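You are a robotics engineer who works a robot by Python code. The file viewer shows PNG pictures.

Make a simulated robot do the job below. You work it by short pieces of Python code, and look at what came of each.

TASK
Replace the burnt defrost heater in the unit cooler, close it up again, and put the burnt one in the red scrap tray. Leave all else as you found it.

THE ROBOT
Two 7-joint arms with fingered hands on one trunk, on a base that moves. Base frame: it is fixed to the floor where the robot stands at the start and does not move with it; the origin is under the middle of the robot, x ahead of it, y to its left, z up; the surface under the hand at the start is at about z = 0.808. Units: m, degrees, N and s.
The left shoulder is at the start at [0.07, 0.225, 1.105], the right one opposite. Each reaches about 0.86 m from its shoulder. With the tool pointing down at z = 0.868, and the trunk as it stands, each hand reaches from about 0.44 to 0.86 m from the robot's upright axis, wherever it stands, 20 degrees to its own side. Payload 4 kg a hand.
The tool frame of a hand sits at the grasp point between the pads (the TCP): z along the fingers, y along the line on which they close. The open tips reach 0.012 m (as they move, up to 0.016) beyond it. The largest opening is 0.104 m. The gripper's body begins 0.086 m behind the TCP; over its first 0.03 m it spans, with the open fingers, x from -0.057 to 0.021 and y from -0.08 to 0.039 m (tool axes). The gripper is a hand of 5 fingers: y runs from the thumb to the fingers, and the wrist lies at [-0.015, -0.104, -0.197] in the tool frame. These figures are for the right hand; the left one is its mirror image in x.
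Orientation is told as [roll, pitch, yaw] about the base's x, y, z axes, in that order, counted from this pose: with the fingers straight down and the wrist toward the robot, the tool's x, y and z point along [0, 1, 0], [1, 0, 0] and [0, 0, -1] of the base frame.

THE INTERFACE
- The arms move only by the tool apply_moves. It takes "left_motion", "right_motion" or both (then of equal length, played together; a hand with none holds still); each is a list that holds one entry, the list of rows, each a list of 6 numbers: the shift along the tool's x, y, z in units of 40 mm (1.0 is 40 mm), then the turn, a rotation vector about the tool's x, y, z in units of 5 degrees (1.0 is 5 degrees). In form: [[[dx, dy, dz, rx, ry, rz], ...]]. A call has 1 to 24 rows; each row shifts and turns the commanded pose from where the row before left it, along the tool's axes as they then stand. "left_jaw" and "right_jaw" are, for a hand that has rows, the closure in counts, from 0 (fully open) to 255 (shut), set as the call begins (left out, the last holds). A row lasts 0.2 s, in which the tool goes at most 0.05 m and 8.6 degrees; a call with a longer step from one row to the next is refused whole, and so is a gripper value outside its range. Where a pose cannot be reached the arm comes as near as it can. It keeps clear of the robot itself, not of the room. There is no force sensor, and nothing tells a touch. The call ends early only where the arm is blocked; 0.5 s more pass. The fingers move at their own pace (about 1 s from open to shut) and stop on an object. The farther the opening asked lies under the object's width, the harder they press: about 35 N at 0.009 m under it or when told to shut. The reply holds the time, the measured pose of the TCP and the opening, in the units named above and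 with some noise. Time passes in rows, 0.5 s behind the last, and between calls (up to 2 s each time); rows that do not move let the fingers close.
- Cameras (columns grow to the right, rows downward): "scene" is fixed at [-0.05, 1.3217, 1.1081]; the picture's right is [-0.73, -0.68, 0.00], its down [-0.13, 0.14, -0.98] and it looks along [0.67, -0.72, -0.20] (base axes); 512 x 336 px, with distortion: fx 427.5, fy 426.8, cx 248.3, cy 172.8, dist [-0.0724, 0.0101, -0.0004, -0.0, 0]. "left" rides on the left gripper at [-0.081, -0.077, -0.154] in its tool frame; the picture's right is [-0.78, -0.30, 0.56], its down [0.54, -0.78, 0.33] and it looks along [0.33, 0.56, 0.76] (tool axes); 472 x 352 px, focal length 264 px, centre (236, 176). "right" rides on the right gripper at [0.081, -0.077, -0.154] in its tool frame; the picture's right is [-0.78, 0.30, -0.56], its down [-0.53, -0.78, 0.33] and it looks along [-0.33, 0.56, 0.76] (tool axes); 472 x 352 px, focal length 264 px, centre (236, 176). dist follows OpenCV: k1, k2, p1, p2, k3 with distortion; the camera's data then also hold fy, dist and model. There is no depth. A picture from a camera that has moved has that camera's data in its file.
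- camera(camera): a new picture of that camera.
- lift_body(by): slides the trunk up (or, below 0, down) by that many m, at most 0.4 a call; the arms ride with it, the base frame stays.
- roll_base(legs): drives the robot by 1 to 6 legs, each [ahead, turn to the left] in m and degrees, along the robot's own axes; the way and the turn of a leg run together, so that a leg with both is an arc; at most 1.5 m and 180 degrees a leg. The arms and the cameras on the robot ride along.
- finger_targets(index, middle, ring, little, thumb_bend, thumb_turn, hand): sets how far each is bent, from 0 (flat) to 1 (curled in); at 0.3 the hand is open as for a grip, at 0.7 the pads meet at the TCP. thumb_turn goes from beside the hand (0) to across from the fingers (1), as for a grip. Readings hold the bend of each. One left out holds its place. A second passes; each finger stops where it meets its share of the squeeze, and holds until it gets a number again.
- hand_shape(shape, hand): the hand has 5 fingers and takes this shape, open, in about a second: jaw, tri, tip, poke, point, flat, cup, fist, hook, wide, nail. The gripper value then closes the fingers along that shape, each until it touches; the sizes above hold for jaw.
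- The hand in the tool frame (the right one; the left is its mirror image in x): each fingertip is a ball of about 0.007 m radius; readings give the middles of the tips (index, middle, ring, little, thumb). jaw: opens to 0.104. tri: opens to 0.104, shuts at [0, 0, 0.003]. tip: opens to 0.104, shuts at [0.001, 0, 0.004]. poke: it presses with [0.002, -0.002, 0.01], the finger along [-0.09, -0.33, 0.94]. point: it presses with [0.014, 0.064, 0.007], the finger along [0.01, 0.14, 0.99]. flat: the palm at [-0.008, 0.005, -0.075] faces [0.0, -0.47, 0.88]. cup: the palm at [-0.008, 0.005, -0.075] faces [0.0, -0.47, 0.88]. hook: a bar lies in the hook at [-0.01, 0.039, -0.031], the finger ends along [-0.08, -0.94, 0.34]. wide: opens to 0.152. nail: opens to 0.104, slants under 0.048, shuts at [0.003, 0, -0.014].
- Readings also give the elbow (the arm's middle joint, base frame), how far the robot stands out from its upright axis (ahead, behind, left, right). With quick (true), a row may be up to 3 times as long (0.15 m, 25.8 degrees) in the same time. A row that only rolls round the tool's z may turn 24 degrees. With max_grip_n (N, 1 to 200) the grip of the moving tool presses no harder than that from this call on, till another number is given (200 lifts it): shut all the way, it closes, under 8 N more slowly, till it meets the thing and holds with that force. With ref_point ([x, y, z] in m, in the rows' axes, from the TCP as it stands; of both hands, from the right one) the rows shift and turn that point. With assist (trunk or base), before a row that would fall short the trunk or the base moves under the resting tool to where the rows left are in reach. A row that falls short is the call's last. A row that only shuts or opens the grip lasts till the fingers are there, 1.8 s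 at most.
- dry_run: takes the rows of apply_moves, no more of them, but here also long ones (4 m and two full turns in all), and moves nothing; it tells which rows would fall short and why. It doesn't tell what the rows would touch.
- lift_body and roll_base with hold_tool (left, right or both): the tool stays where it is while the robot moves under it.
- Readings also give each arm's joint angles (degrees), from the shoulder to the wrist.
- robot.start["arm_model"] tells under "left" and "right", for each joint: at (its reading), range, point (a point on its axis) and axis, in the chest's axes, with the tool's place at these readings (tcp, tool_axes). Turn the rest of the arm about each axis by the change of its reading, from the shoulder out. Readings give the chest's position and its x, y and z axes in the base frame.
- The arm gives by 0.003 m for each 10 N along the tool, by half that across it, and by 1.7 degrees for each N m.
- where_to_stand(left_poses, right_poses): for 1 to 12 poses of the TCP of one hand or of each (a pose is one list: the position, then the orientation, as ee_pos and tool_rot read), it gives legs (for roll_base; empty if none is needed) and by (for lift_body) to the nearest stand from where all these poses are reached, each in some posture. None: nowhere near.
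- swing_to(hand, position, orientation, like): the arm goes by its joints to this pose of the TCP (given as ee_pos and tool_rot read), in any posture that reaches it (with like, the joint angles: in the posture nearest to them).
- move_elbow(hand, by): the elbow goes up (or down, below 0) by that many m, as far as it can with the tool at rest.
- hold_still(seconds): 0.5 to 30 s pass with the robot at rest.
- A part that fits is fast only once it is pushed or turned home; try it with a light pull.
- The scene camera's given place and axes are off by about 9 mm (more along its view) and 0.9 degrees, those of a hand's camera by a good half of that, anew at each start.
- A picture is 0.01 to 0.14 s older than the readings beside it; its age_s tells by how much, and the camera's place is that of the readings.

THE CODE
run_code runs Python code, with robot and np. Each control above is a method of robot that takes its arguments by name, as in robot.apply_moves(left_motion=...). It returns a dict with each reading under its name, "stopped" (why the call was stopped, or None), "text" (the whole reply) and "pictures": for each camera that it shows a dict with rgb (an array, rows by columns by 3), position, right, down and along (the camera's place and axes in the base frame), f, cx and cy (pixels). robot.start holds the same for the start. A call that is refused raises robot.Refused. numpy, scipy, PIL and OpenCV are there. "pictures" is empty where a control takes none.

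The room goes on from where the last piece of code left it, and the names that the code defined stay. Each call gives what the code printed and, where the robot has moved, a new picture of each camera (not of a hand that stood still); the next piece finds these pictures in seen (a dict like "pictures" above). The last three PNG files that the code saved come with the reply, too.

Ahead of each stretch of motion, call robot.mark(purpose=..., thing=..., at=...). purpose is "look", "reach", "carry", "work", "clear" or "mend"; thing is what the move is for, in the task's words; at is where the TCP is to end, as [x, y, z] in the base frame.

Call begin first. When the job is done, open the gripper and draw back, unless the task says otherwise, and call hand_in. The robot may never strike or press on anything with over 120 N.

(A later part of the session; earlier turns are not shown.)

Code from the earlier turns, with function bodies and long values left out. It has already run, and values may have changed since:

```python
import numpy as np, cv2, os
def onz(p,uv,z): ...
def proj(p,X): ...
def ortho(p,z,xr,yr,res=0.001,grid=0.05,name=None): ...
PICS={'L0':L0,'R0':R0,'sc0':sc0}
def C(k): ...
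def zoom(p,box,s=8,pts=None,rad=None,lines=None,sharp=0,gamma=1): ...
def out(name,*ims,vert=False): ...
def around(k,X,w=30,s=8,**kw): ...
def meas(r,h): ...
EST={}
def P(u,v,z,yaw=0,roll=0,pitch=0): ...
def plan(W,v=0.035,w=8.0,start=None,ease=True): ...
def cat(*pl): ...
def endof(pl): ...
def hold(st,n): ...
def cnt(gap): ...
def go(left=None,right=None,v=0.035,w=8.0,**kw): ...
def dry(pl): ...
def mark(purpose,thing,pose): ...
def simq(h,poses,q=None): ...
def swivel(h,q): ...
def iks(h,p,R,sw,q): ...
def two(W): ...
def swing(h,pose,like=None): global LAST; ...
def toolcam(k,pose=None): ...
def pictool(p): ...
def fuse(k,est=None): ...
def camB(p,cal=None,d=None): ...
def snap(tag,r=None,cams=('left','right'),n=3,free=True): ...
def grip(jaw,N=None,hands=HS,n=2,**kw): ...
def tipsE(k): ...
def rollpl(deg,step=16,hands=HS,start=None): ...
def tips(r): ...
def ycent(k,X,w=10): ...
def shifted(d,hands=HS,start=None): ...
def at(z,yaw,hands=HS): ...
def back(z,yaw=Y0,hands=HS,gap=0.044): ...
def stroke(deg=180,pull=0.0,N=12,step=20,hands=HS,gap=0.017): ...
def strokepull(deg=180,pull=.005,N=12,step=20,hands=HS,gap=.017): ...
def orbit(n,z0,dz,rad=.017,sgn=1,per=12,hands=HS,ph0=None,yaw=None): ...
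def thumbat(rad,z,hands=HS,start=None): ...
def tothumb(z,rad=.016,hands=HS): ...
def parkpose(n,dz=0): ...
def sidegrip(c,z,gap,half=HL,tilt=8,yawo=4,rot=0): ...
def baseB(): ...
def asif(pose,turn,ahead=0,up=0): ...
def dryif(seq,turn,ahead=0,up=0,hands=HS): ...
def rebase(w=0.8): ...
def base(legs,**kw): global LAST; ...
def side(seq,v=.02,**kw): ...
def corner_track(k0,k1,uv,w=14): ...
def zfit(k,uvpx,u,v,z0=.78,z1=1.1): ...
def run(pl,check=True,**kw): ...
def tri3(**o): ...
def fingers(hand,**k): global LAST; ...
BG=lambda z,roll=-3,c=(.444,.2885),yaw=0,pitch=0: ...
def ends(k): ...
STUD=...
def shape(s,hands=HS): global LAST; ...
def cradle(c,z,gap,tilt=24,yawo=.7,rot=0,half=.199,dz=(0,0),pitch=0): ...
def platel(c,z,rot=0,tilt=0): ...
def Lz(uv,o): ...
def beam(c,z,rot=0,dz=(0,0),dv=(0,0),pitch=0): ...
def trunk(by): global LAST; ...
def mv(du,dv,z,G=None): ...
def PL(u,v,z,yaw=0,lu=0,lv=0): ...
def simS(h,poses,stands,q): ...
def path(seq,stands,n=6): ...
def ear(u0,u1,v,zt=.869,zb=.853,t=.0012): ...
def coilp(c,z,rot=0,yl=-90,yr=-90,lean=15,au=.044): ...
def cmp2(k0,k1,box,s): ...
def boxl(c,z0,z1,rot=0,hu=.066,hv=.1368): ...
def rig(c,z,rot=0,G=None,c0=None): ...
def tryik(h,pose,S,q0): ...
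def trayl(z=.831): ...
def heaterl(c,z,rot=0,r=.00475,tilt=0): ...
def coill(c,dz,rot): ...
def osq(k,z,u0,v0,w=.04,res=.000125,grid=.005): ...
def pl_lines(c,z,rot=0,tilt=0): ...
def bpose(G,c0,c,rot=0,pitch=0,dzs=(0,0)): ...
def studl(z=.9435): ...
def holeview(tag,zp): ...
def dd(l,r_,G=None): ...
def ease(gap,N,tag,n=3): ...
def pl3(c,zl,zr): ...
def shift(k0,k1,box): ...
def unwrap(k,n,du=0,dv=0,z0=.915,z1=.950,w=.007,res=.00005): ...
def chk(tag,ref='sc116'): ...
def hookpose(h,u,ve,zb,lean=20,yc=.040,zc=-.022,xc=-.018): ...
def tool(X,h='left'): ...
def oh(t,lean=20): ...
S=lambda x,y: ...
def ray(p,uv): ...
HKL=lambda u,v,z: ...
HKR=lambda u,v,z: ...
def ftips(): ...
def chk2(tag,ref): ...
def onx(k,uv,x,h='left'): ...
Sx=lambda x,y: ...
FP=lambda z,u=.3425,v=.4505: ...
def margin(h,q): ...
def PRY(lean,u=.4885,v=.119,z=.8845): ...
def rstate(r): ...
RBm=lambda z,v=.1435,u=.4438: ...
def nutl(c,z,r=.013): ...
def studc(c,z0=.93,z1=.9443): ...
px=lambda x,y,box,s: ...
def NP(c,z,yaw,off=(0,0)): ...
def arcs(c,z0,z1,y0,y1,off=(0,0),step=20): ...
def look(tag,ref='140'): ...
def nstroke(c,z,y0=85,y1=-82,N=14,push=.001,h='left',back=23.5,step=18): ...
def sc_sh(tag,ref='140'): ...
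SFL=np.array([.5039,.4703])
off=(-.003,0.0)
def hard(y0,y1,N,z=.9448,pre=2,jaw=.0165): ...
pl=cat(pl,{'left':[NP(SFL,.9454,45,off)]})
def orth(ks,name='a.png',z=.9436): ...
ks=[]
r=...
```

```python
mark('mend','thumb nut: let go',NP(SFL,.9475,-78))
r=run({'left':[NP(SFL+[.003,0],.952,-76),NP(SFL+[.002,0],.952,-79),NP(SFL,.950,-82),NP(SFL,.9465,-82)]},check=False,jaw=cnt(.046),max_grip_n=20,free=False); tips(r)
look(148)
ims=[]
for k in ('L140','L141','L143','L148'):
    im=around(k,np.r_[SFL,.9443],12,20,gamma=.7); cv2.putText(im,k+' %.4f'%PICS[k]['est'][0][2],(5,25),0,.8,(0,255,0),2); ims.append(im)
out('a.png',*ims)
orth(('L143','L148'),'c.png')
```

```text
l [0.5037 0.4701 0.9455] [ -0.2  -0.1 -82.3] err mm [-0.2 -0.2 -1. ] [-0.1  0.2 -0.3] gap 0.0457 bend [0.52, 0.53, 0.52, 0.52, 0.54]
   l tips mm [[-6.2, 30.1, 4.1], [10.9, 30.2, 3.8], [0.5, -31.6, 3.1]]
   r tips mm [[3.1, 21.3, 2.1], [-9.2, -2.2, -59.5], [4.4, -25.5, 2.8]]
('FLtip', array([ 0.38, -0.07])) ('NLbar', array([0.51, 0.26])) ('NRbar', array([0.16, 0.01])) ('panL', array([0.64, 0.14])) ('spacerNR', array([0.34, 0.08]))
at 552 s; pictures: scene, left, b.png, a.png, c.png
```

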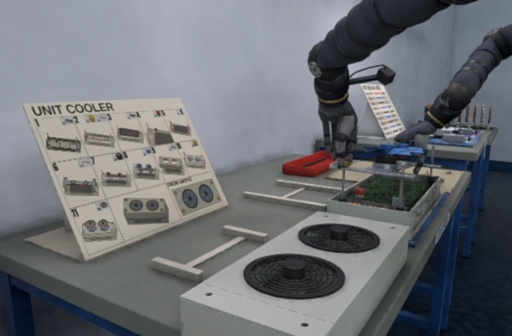

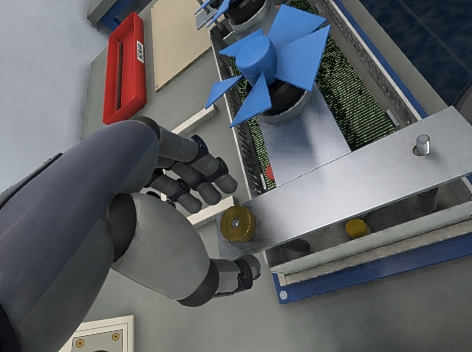

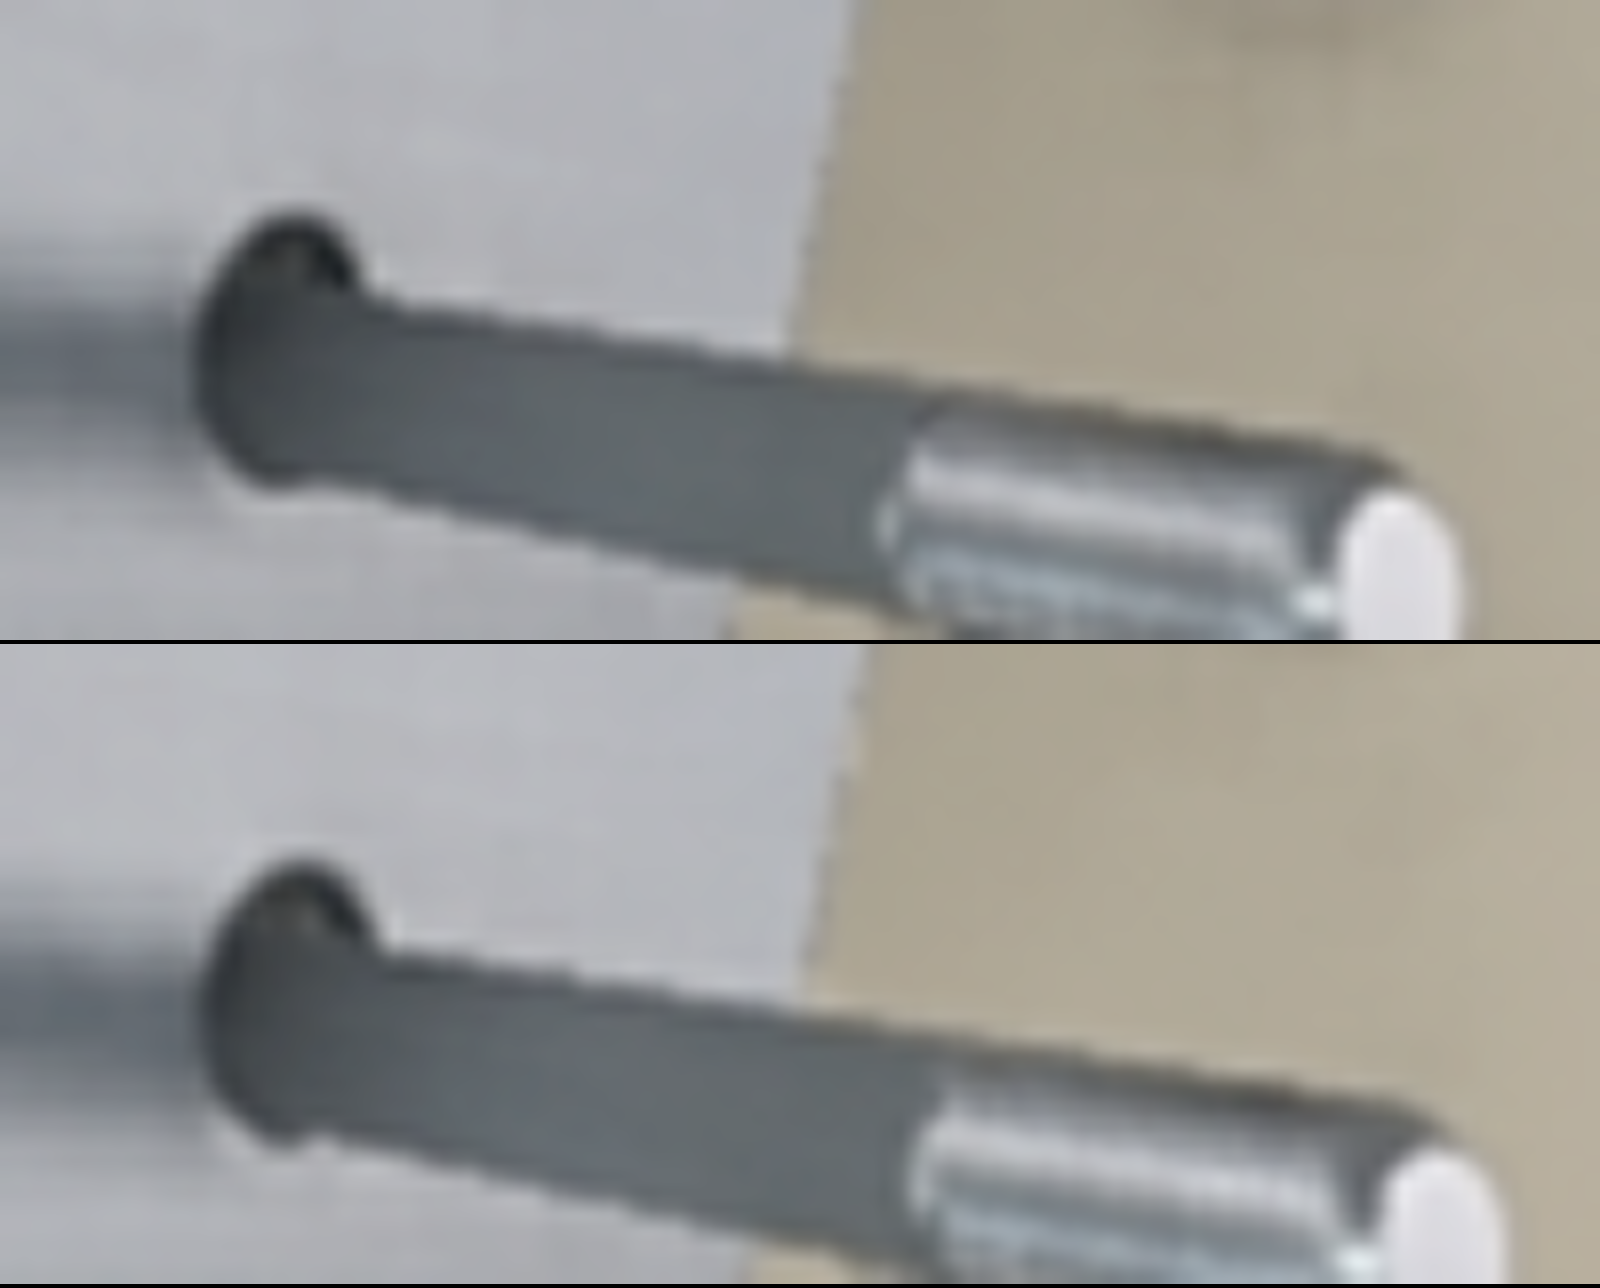

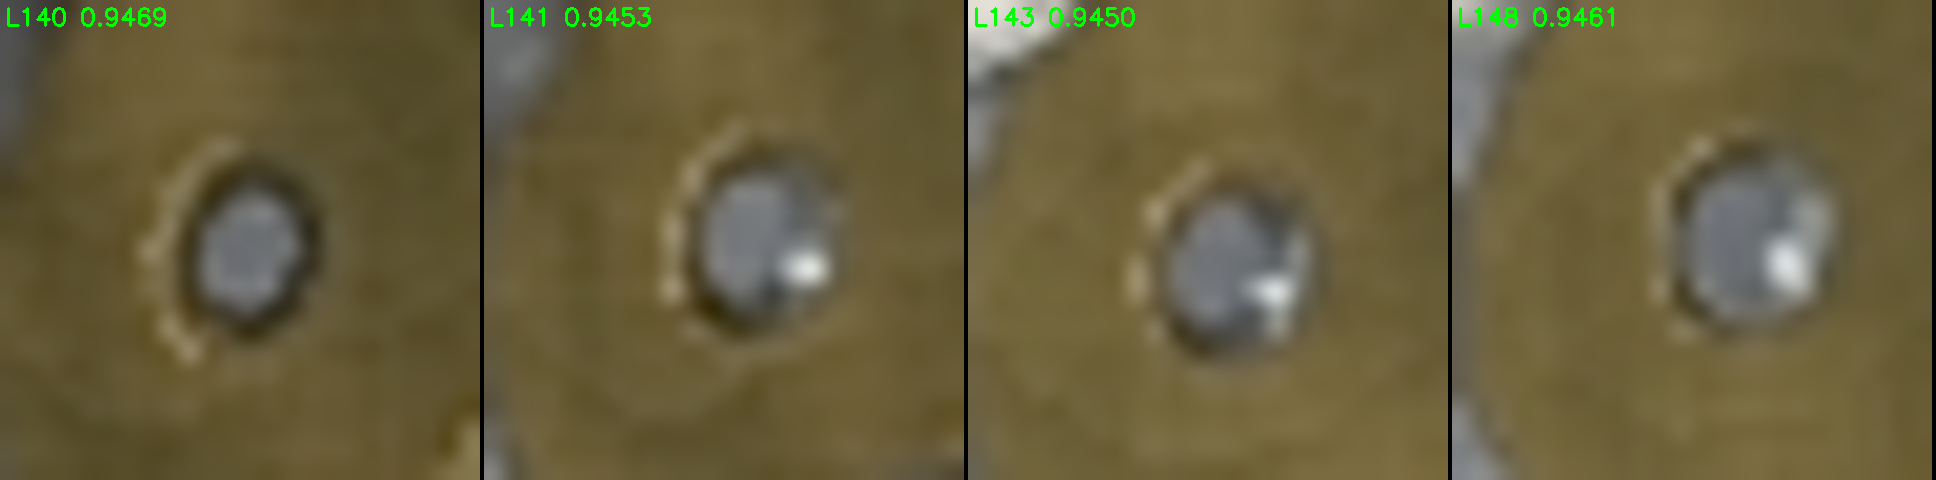

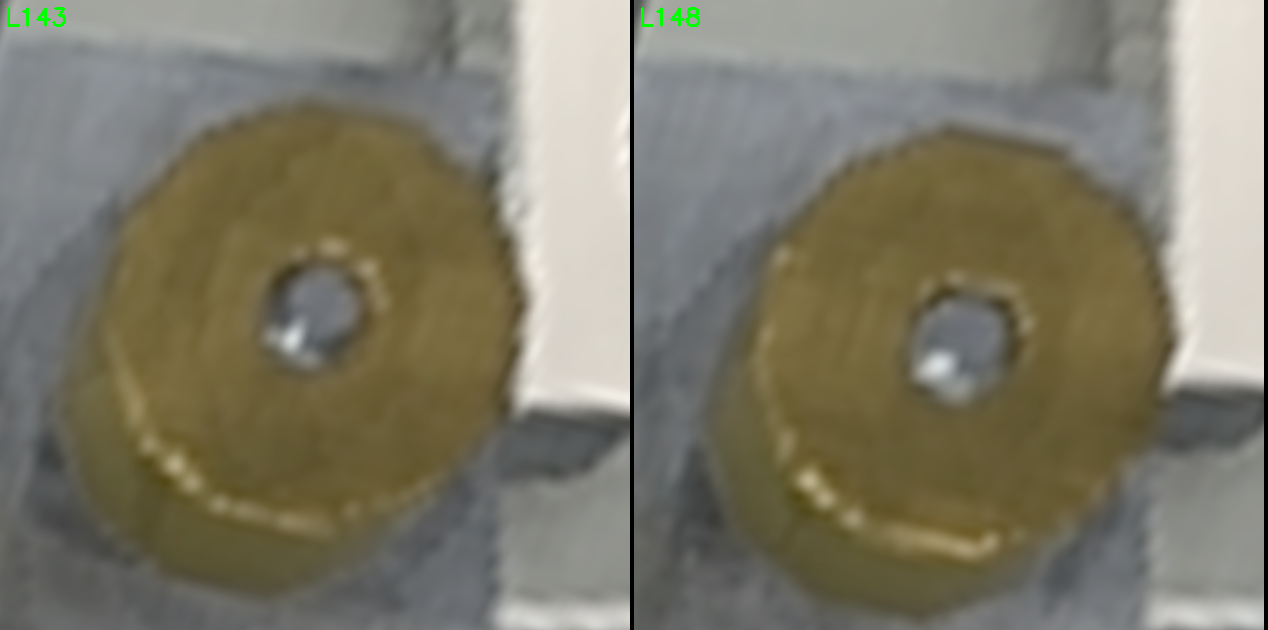

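```python
def align(k,n,uv_top,z=.9443):
    X=onz(C(k),uv_top,z); return X[:2]-STUD[n]
def topc(k,X,w=9,thr=.5):
    p=C(k); uv=proj(p,X)[0]; x0,y0=int(uv[0]-w),int(uv[1]-w); im=p['rgb'][max(y0,0):y0+2*w,x0:x0+2*w].astype(float).mean(2); return im,(x0,y0)
out('a.png',*[unwrap(k,'NR',z0=.886,z1=.948,res=.00005) for k in ('R136','R138','R141','R145','R147','R148')])
out('b.png',*[unwrap(k,'NL',z0=.920,z1=.950,res=.00003) for k in ('L140','L143','L145','L148')])
print([(k,np.round(PICS[k]['est'][0],4)) for k in ('R136','R138','R141','R145','R147','R148')])
```

```text
[('R136', array([0.4429, 0.1441, 0.8914])), ('R138', array([0.4437, 0.1394, 0.882 ])), ('R141', array([0.4448, 0.1387, 0.8802])), ('R145', array([0.4434, 0.1377, 0.8799])), ('R147', array([0.4442, 0.1378, 0.8797])), ('R148', array([0.4446, 0.1378, 0.8796]))]
at 552 s; pictures: a.png, b.png
```

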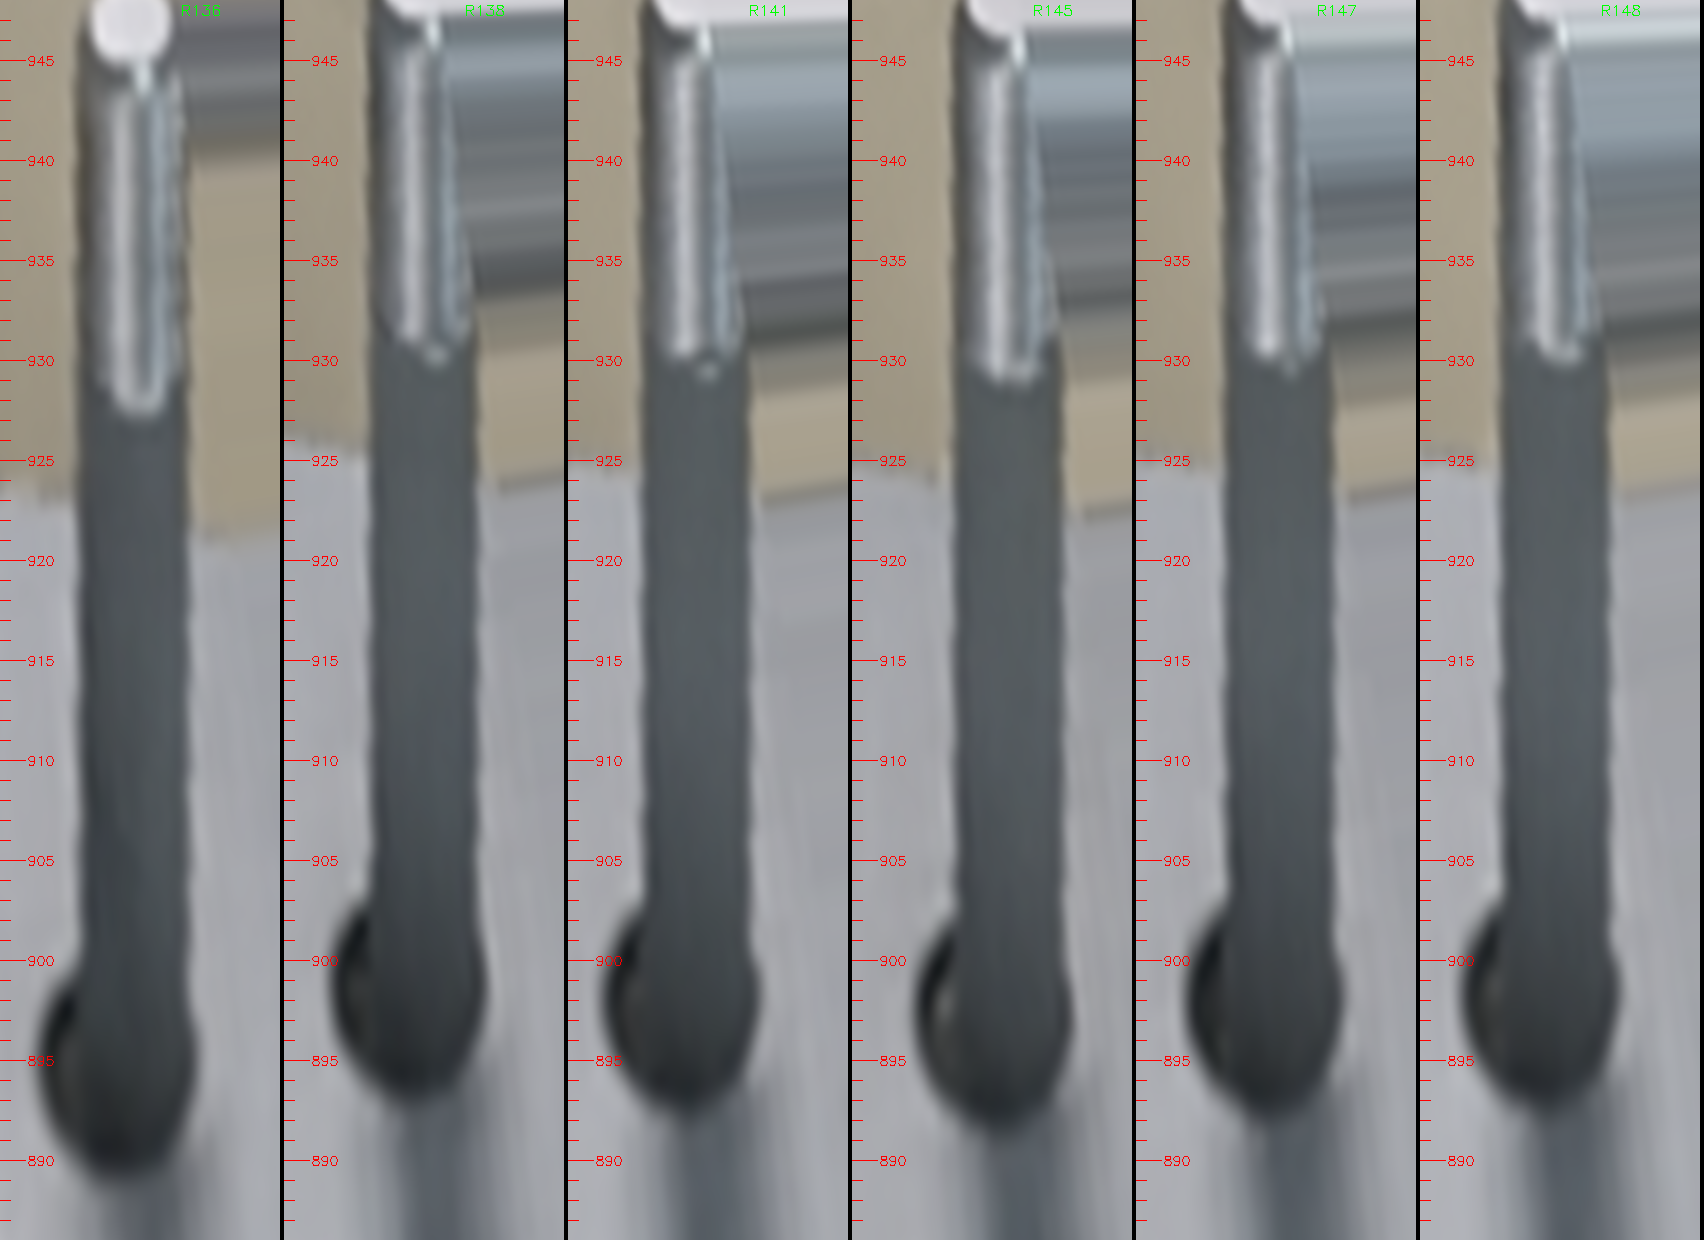

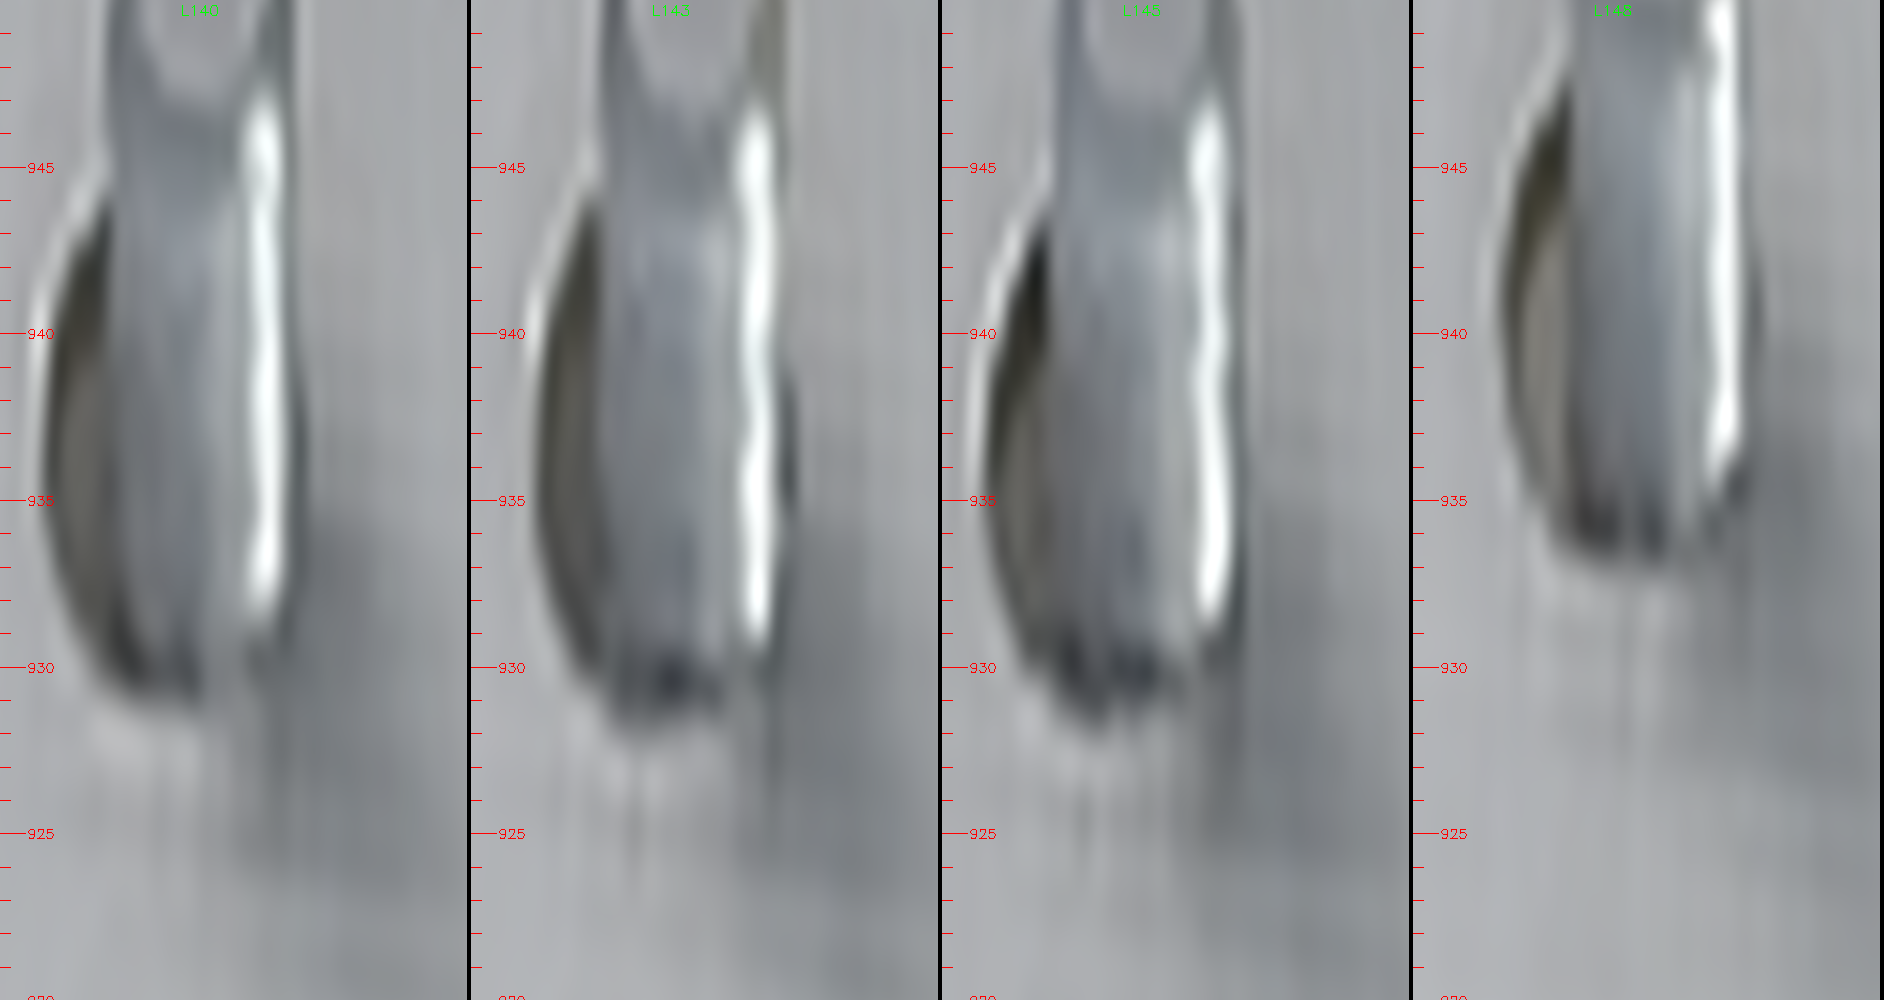

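```python
def nutc(k):
    p=C(k); c=SFL; res=.0001; im=ortho(p,.9436,(c[0]-.01,c[0]+.01),(c[1]-.01,c[1]+.01),res=res,grid=0).astype(float)[:200,:200]
    m=np.clip(12-((im[...,0]+im[...,1])/2-im[...,2]),0,12); Y,X=np.mgrid[:200,:200]; cx,cy=100,100
    for _ in range(5):
        w=m*(((X-cx)**2+(Y-cy)**2)<45**2); cx,cy=(w*X).sum()/w.sum(),(w*Y).sum()/w.sum()
    return np.array([c[0]+.01-cy*res,c[1]+.01-cx*res])
ims=[]
for k in ('L141','L143','L144a','L144','L145','L146a','L146b','L146c','L147_0','L147_1','L147_2','L148'):
    c=nutc(k); im=ortho(C(k),.9436,(c[0]-.019,c[0]+.019),(c[1]-.019,c[1]+.019),res=.00008,grid=0)
    im=np.ascontiguousarray((255*(im/255.)**.7).astype(np.uint8))[:475,:475].copy()
    for a in range(0,360,30):
        d=np.array([np.cos(np.radians(a)),np.sin(np.radians(a))]); cv2.line(im,tuple(np.round(237+d*172).astype(int).tolist()),tuple(np.round(237+d*190).astype(int).tolist()),(255,0,0),1)
    cv2.putText(im,k,(5,25),0,.8,(0,255,0),2); ims.append(im)
out('a.png',*[np.hstack(ims[i:i+4]) for i in range(0,len(ims),4)],vert=True)
```

```text
at 552 s; pictures: a.png
```

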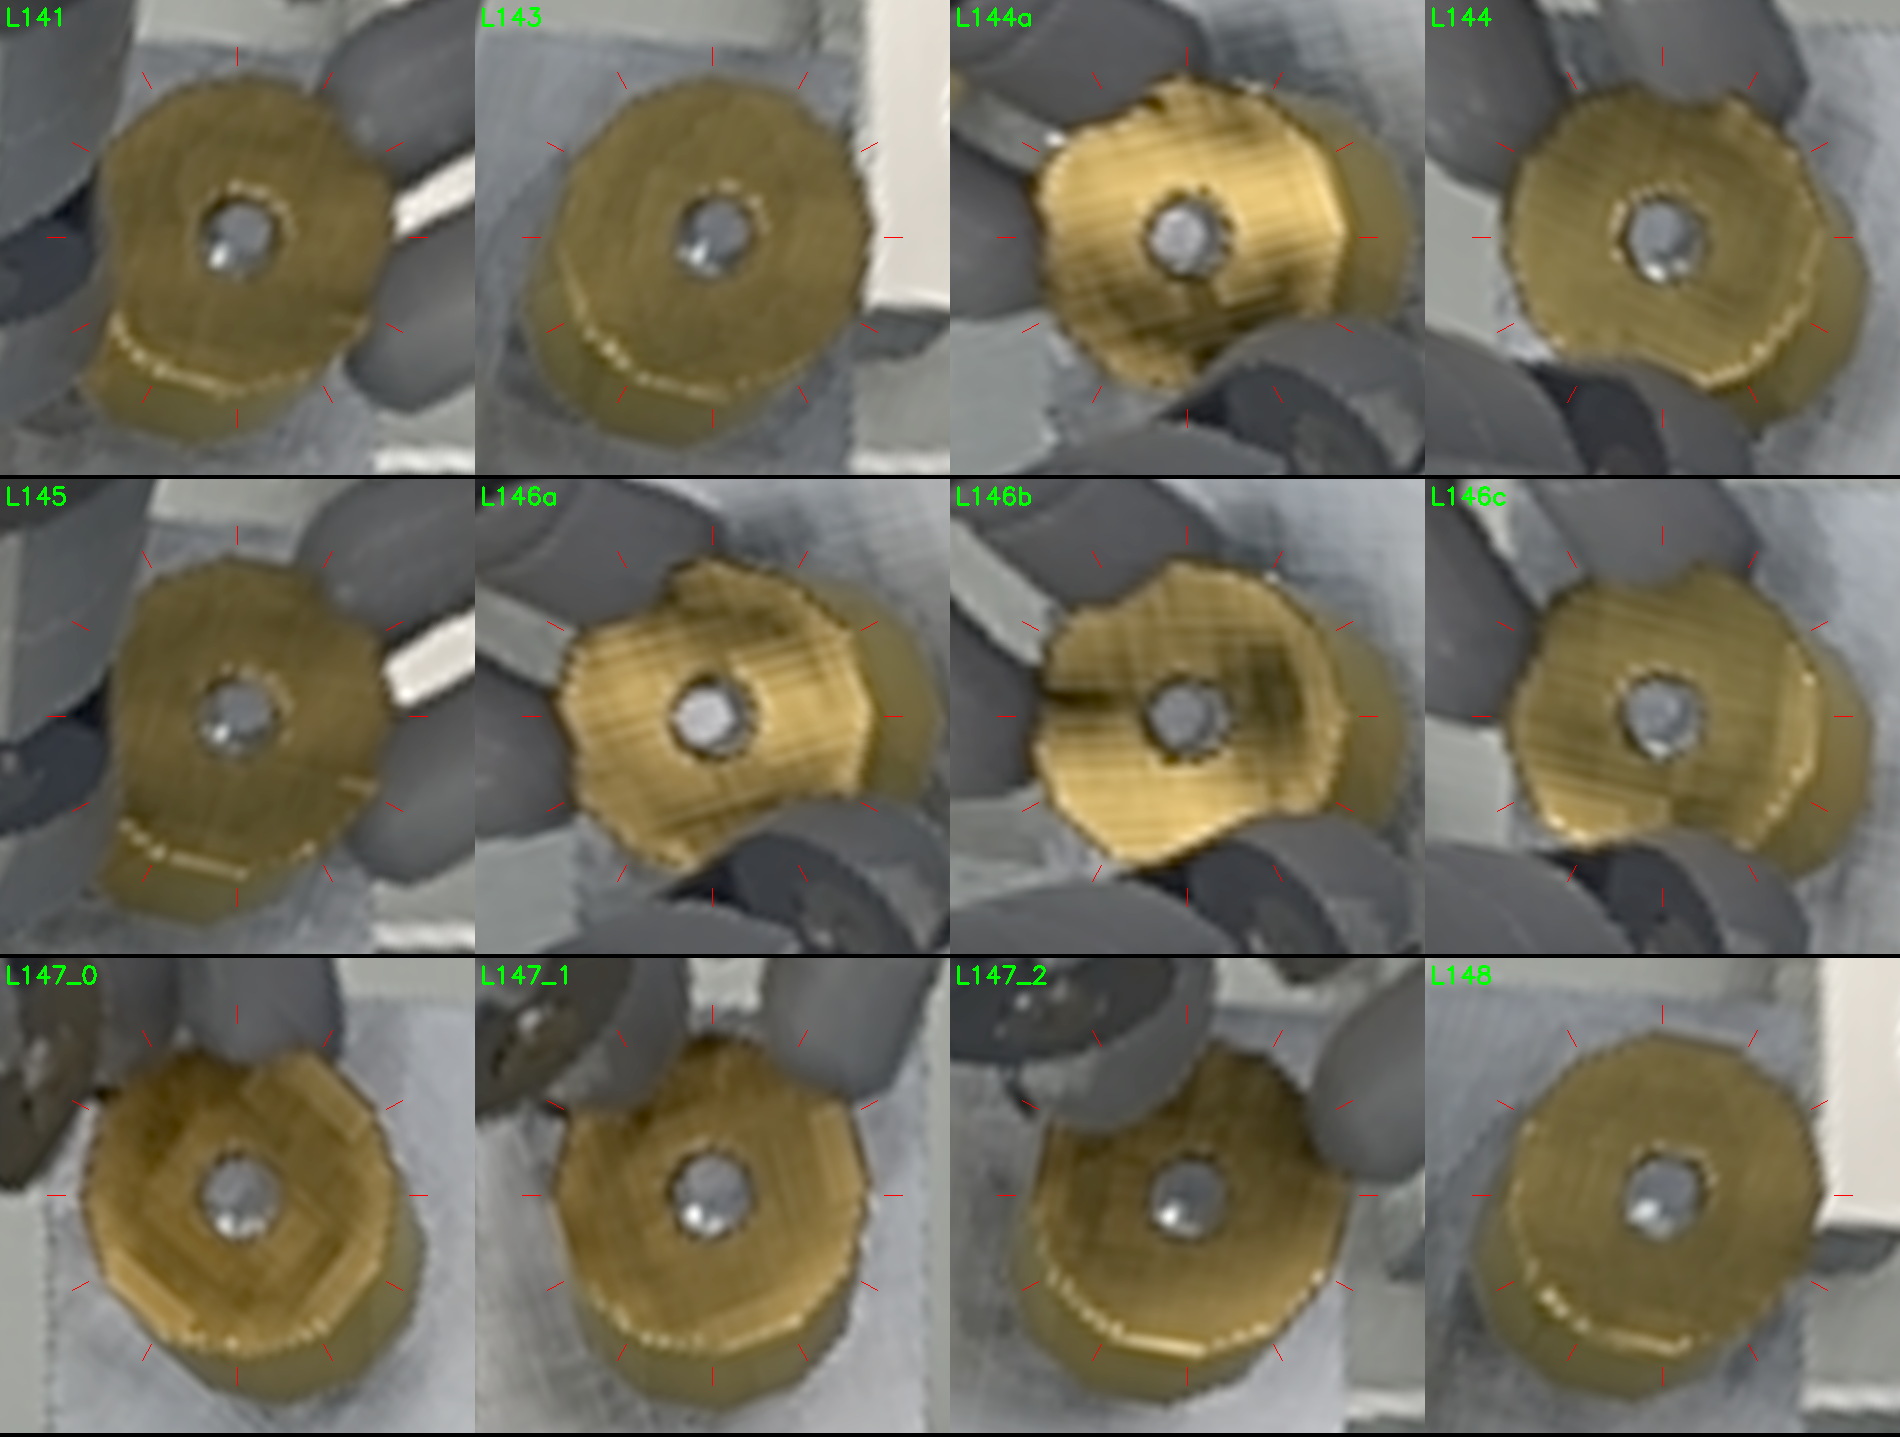

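```python
print(nutc('L148'),nutc('L143'),PICS['L148']['est'][0]-EST['left'][0])
SFL=(nutc('L148')+np.array([.5039-.0015,.4703-.0003]))/2; print(SFL)
mark('mend','thumb nut: grip anew with three fingers',NP(SFL,.9454,45))
pl={'left':[NP(SFL,.950,-82),NP(SFL,.953,-82)]}; pl=cat(pl,rollpl(82,23.5,('left',),endof(pl)))
r=run(pl,check=False,quiet=True)
shape('tri',('left',))
pl=hold({'left':EST['left']},2); pl=cat(pl,rollpl(45,23.5,('left',),endof(pl))); pl=cat(pl,{'left':[NP(SFL,.948,45),NP(SFL,.9456,45)]})
r=run(pl,check=False,jaw=cnt(.036),max_grip_n=35); print(np.round(np.array(r['left_fingertips'])*1000,1).tolist())
snap(149,cams=('left',),n=5); print(nutc('L149'),PICS['L149']['est'][0])
out('a.png',zoom(C('L149'),(180,160,310,290),10,gamma=.7))
```

```text
[0.5022 0.4697] [0.5039 0.4706] [-0.0003 -0.0007 -0.0004]
[0.5023 0.4699]
left [0.31, 0.3, 0.92, 0.94, 0.35, 0.98] [[-8.5, 58.3, 2.4], [8.9, 59.6, 4.2], [25.2, -8.4, -51.4], [37.1, -9.6, -58.1], [0.3, -58.0, 1.5]]
l [0.5029 0.4714 0.9444] [ 0.2  0.2 45.1] err mm [ 0.6  1.5 -1.2] [-0.   0.3  0.1] gap 0.0354 bend [0.56, 0.56, 0.95, 0.96, 0.56]
[[-7.6, 25.1, 4.5], [9.0, 24.1, 4.1], [25.6, -7.0, -54.8], [36.0, -8.6, -61.4], [0.1, -26.8, 2.9]]
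[0.5023 0.4707] [0.5024 0.4707 0.9452]
at 558 s; pictures: scene, left, a.png
```

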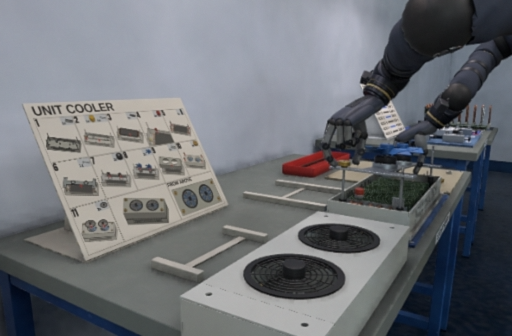

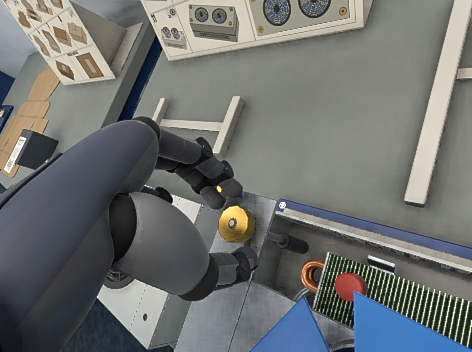

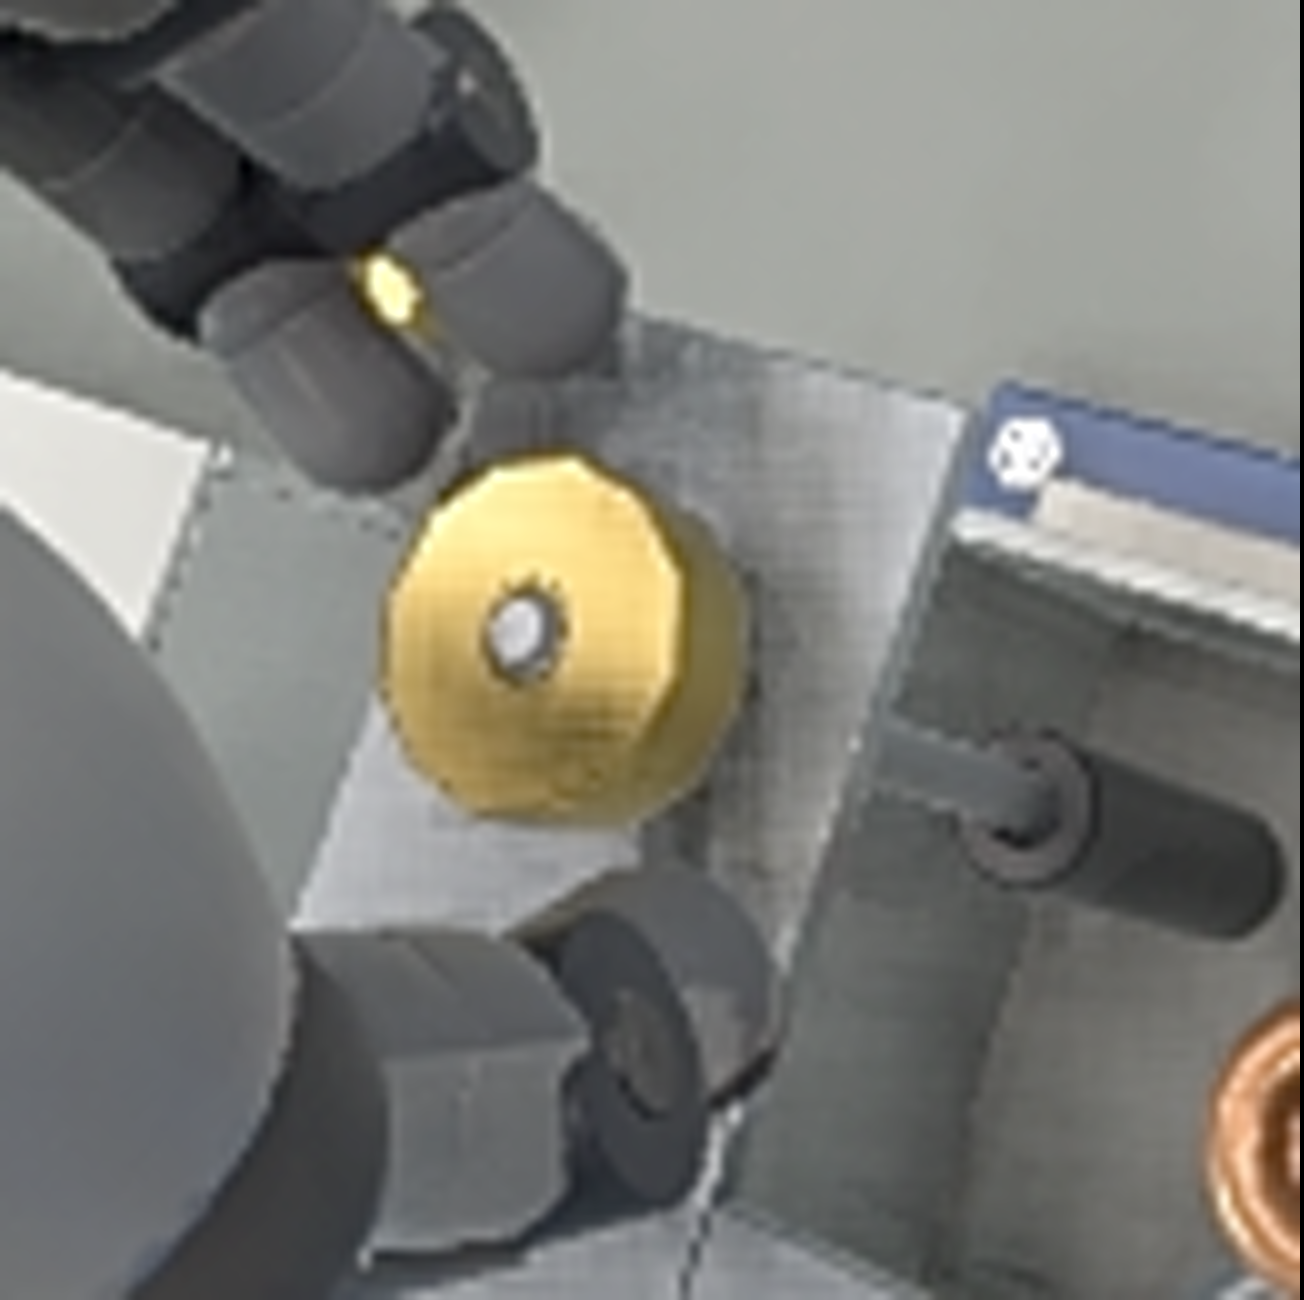

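```python
EST['left']=PICS['L149']['est']; SFL=np.array([.5023,.4705]); off=(-.0007,0.0005)
def orth(ks,name='a.png'):
    ims=[]
    for k in ks:
        c=nutc(k); im=ortho(C(k),.9436,(c[0]-.019,c[0]+.019),(c[1]-.019,c[1]+.019),res=.00008,grid=0)
        im=np.ascontiguousarray((255*(im/255.)**.7).astype(np.uint8))[:475,:475].copy()
        for a in range(0,360,30):
            d=np.array([np.cos(np.radians(a)),np.sin(np.radians(a))]); cv2.line(im,tuple(np.round(237+d*166).astype(int).tolist()),tuple(np.round(237+d*190).astype(int).tolist()),(255,0,0),1)
        cv2.putText(im,k,(5,25),0,.8,(0,255,0),2); ims.append(im)
    while len(ims)%4: ims.append(ims[0]*0)
    out(name,*[np.hstack(ims[i:i+4]) for i in range(0,len(ims),4)],vert=True)
def okgrip(r):
    e=meas(r,'left')[0]-EST['left'][0]; return abs(r['left_fingertips'][4][0])<.005 and np.linalg.norm(e[:2])<.0035 and r['left_fingertips'][4][1]<-.012
mark('mend','thumb nut: screw it down on the high corner of the fan bridge',NP(SFL,.9452,-15))
r=run({'left':[NP(SFL,.9452,45,off)]*3},check=False,jaw=cnt(.014),max_grip_n=35,free=False); tips(r)
snap('150_0',cams=('left',),n=5,free=False); ks=['L149','L150_0']; y=45
for i in range(3):
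    if not okgrip(r): break
    r=hard(y,y-20,35,z=.9452,pre=0,jaw=.014); y-=20; k='150_%d'%(i+1); snap(k,cams=('left',),n=5,free=False); ks.append('L'+k)
orth(ks)
```

```text
l [0.5002 0.4703 0.9448] [ 0.2 -0.1 45.1] err mm [-1.3 -0.3 -0.4] [0.2 0.1 0.1] gap 0.0236 bend [0.64, 0.64, 0.97, 0.98, 0.61]
   l tips mm [[-9.1, 16.2, 2.6], [9.1, 16.6, 1.8], [-0.7, -15.2, 1.1]]
   r tips mm [[3.1, 21.3, 2.1], [-9.2, -2.2, -59.5], [4.1, -26.6, 1.6]]
l [0.499  0.4746 0.9453] [ 0.2 -0.3 25.5] err mm [-2.5  3.7  0.1] [ 0.3 -0.2  0.5] gap 0.0189 bend [0.61, 0.69, 1.0, 1.0, 0.63]
[[-9.2, 18.2, 4.1], [9.7, 11.4, 1.8], [1.6, -14.4, 2.4]]
at 561 s; pictures: scene, left, a.png
```

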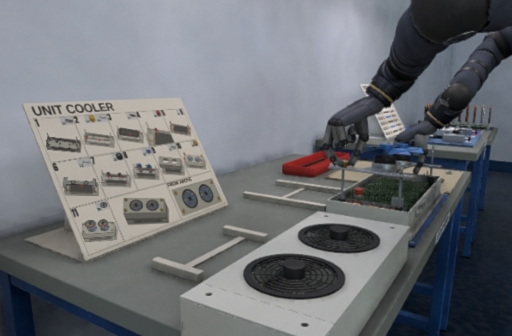

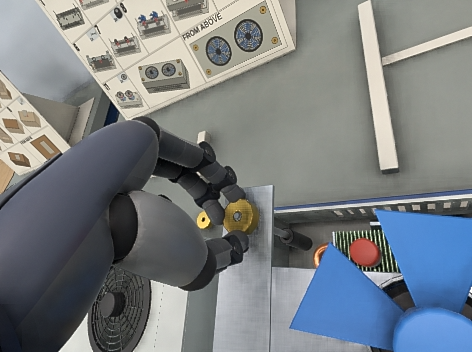

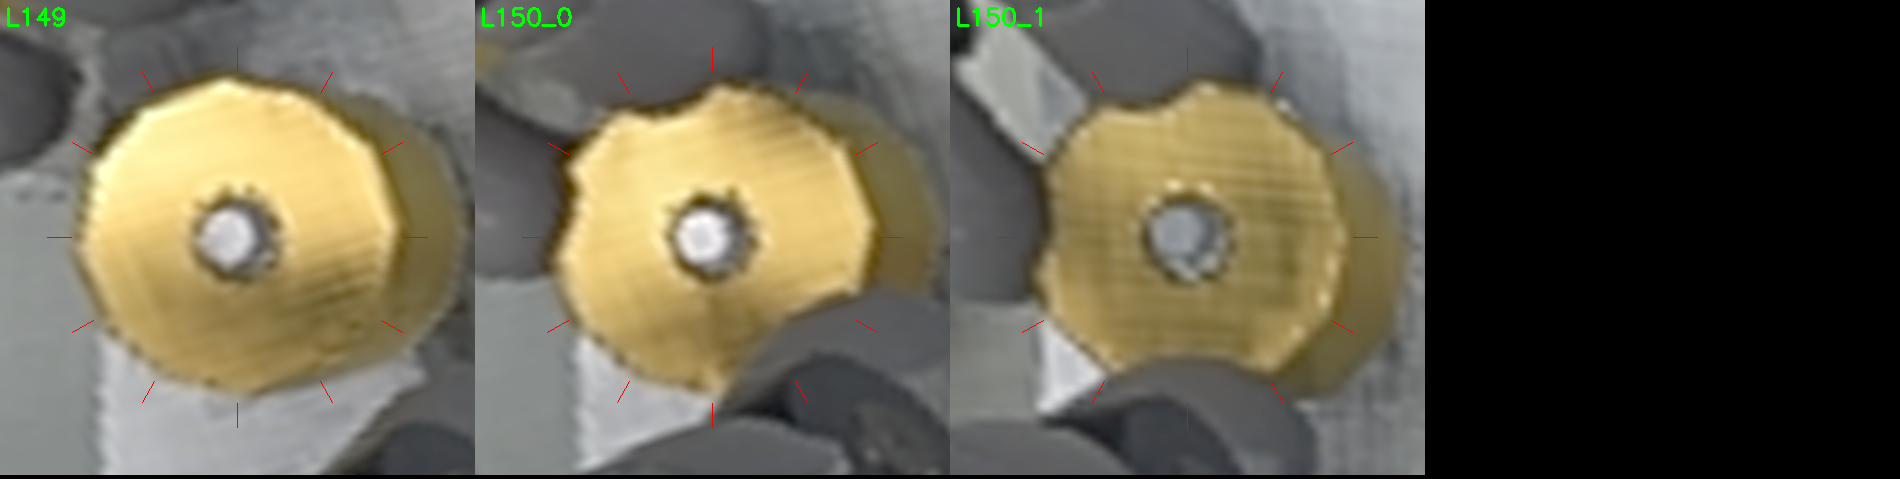

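```python
mark('mend','fan bridge: press its far left corner',NP(SFL,.935,45))
pl={'left':[EST['left']]*2+arcs(SFL,.9452,.9445,25,45,(0,0),step=8.4)}
r=run(pl,check=False,jaw=cnt(.029),max_grip_n=20,free=False); tips(r)
snap('151_0',cams=('left','right','scene'),n=4,free=False)
for z in (.936,.928):
    r=go(left=NP(SFL,z,45),v=.003,free=False); tips(r); e=meas(r,'left')[0]-EST['left'][0]
    if r['stopped'] or np.linalg.norm(e[:2])>.005 or meas(r,'left')[0][2]<.934: break
look(151)
out('c.png',zoom(C('L151'),(180,160,310,290),10,gamma=.7))
```

```text
l [0.5018 0.4696 0.9447] [-0.  -0.2 44.9] err mm [-0.5 -0.9  0.2] [ 0.1 -0.1 -0.1] gap 0.0268 bend [0.6, 0.64, 1.0, 1.0, 0.59]
   l tips mm [[-8.5, 18.9, 3.9], [8.8, 16.6, 2.3], [1.0, -19.2, 1.9]]
   r tips mm [[3.1, 21.3, 2.1], [-9.2, -2.2, -59.5], [4.1, -26.6, 1.6]]
l [0.5031 0.4708 0.9413] [-0.4 -0.8 44.9] err mm [0.8 0.3 5.3] [ 0.3 -0.8 -0.1] gap 0.0294 bend [0.61, 0.66, 1.0, 1.0, 0.57]
   l tips mm [[-9.0, 20.2, 2.7], [8.6, 15.7, 1.7], [0.9, -19.9, 1.1]]
   r tips mm [[3.1, 21.3, 2.1], [-9.2, -2.2, -59.5], [4.1, -26.6, 1.6]]
l [0.5035 0.4705 0.9409] [-0.7 -1.5 45. ] err mm [ 1.2 -0.  12.9] [ 0.6 -1.6 -0. ] gap 0.0275 bend [0.61, 0.65, 1.0, 1.0, 0.59]
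   l tips mm [[-8.1, 18.6, 2.7], [8.6, 15.7, 1.7], [2.3, -19.0, 2.4]]
   r tips mm [[2.8, 22.1, 2.6], [-9.2, -2.2, -59.5], [5.4, -24.1, 2.4]]
('FLtip', array([-1.1 ,  0.68])) ('NLbar', array([-0.74,  0.27])) ('NRbar', array([ 0.23, -0.05])) ('panL', array([0.16, 0.06])) ('spacerNR', array([0.43, 0.02]))
at 566 s; pictures: scene, left, a.png, b.png, c.png
```

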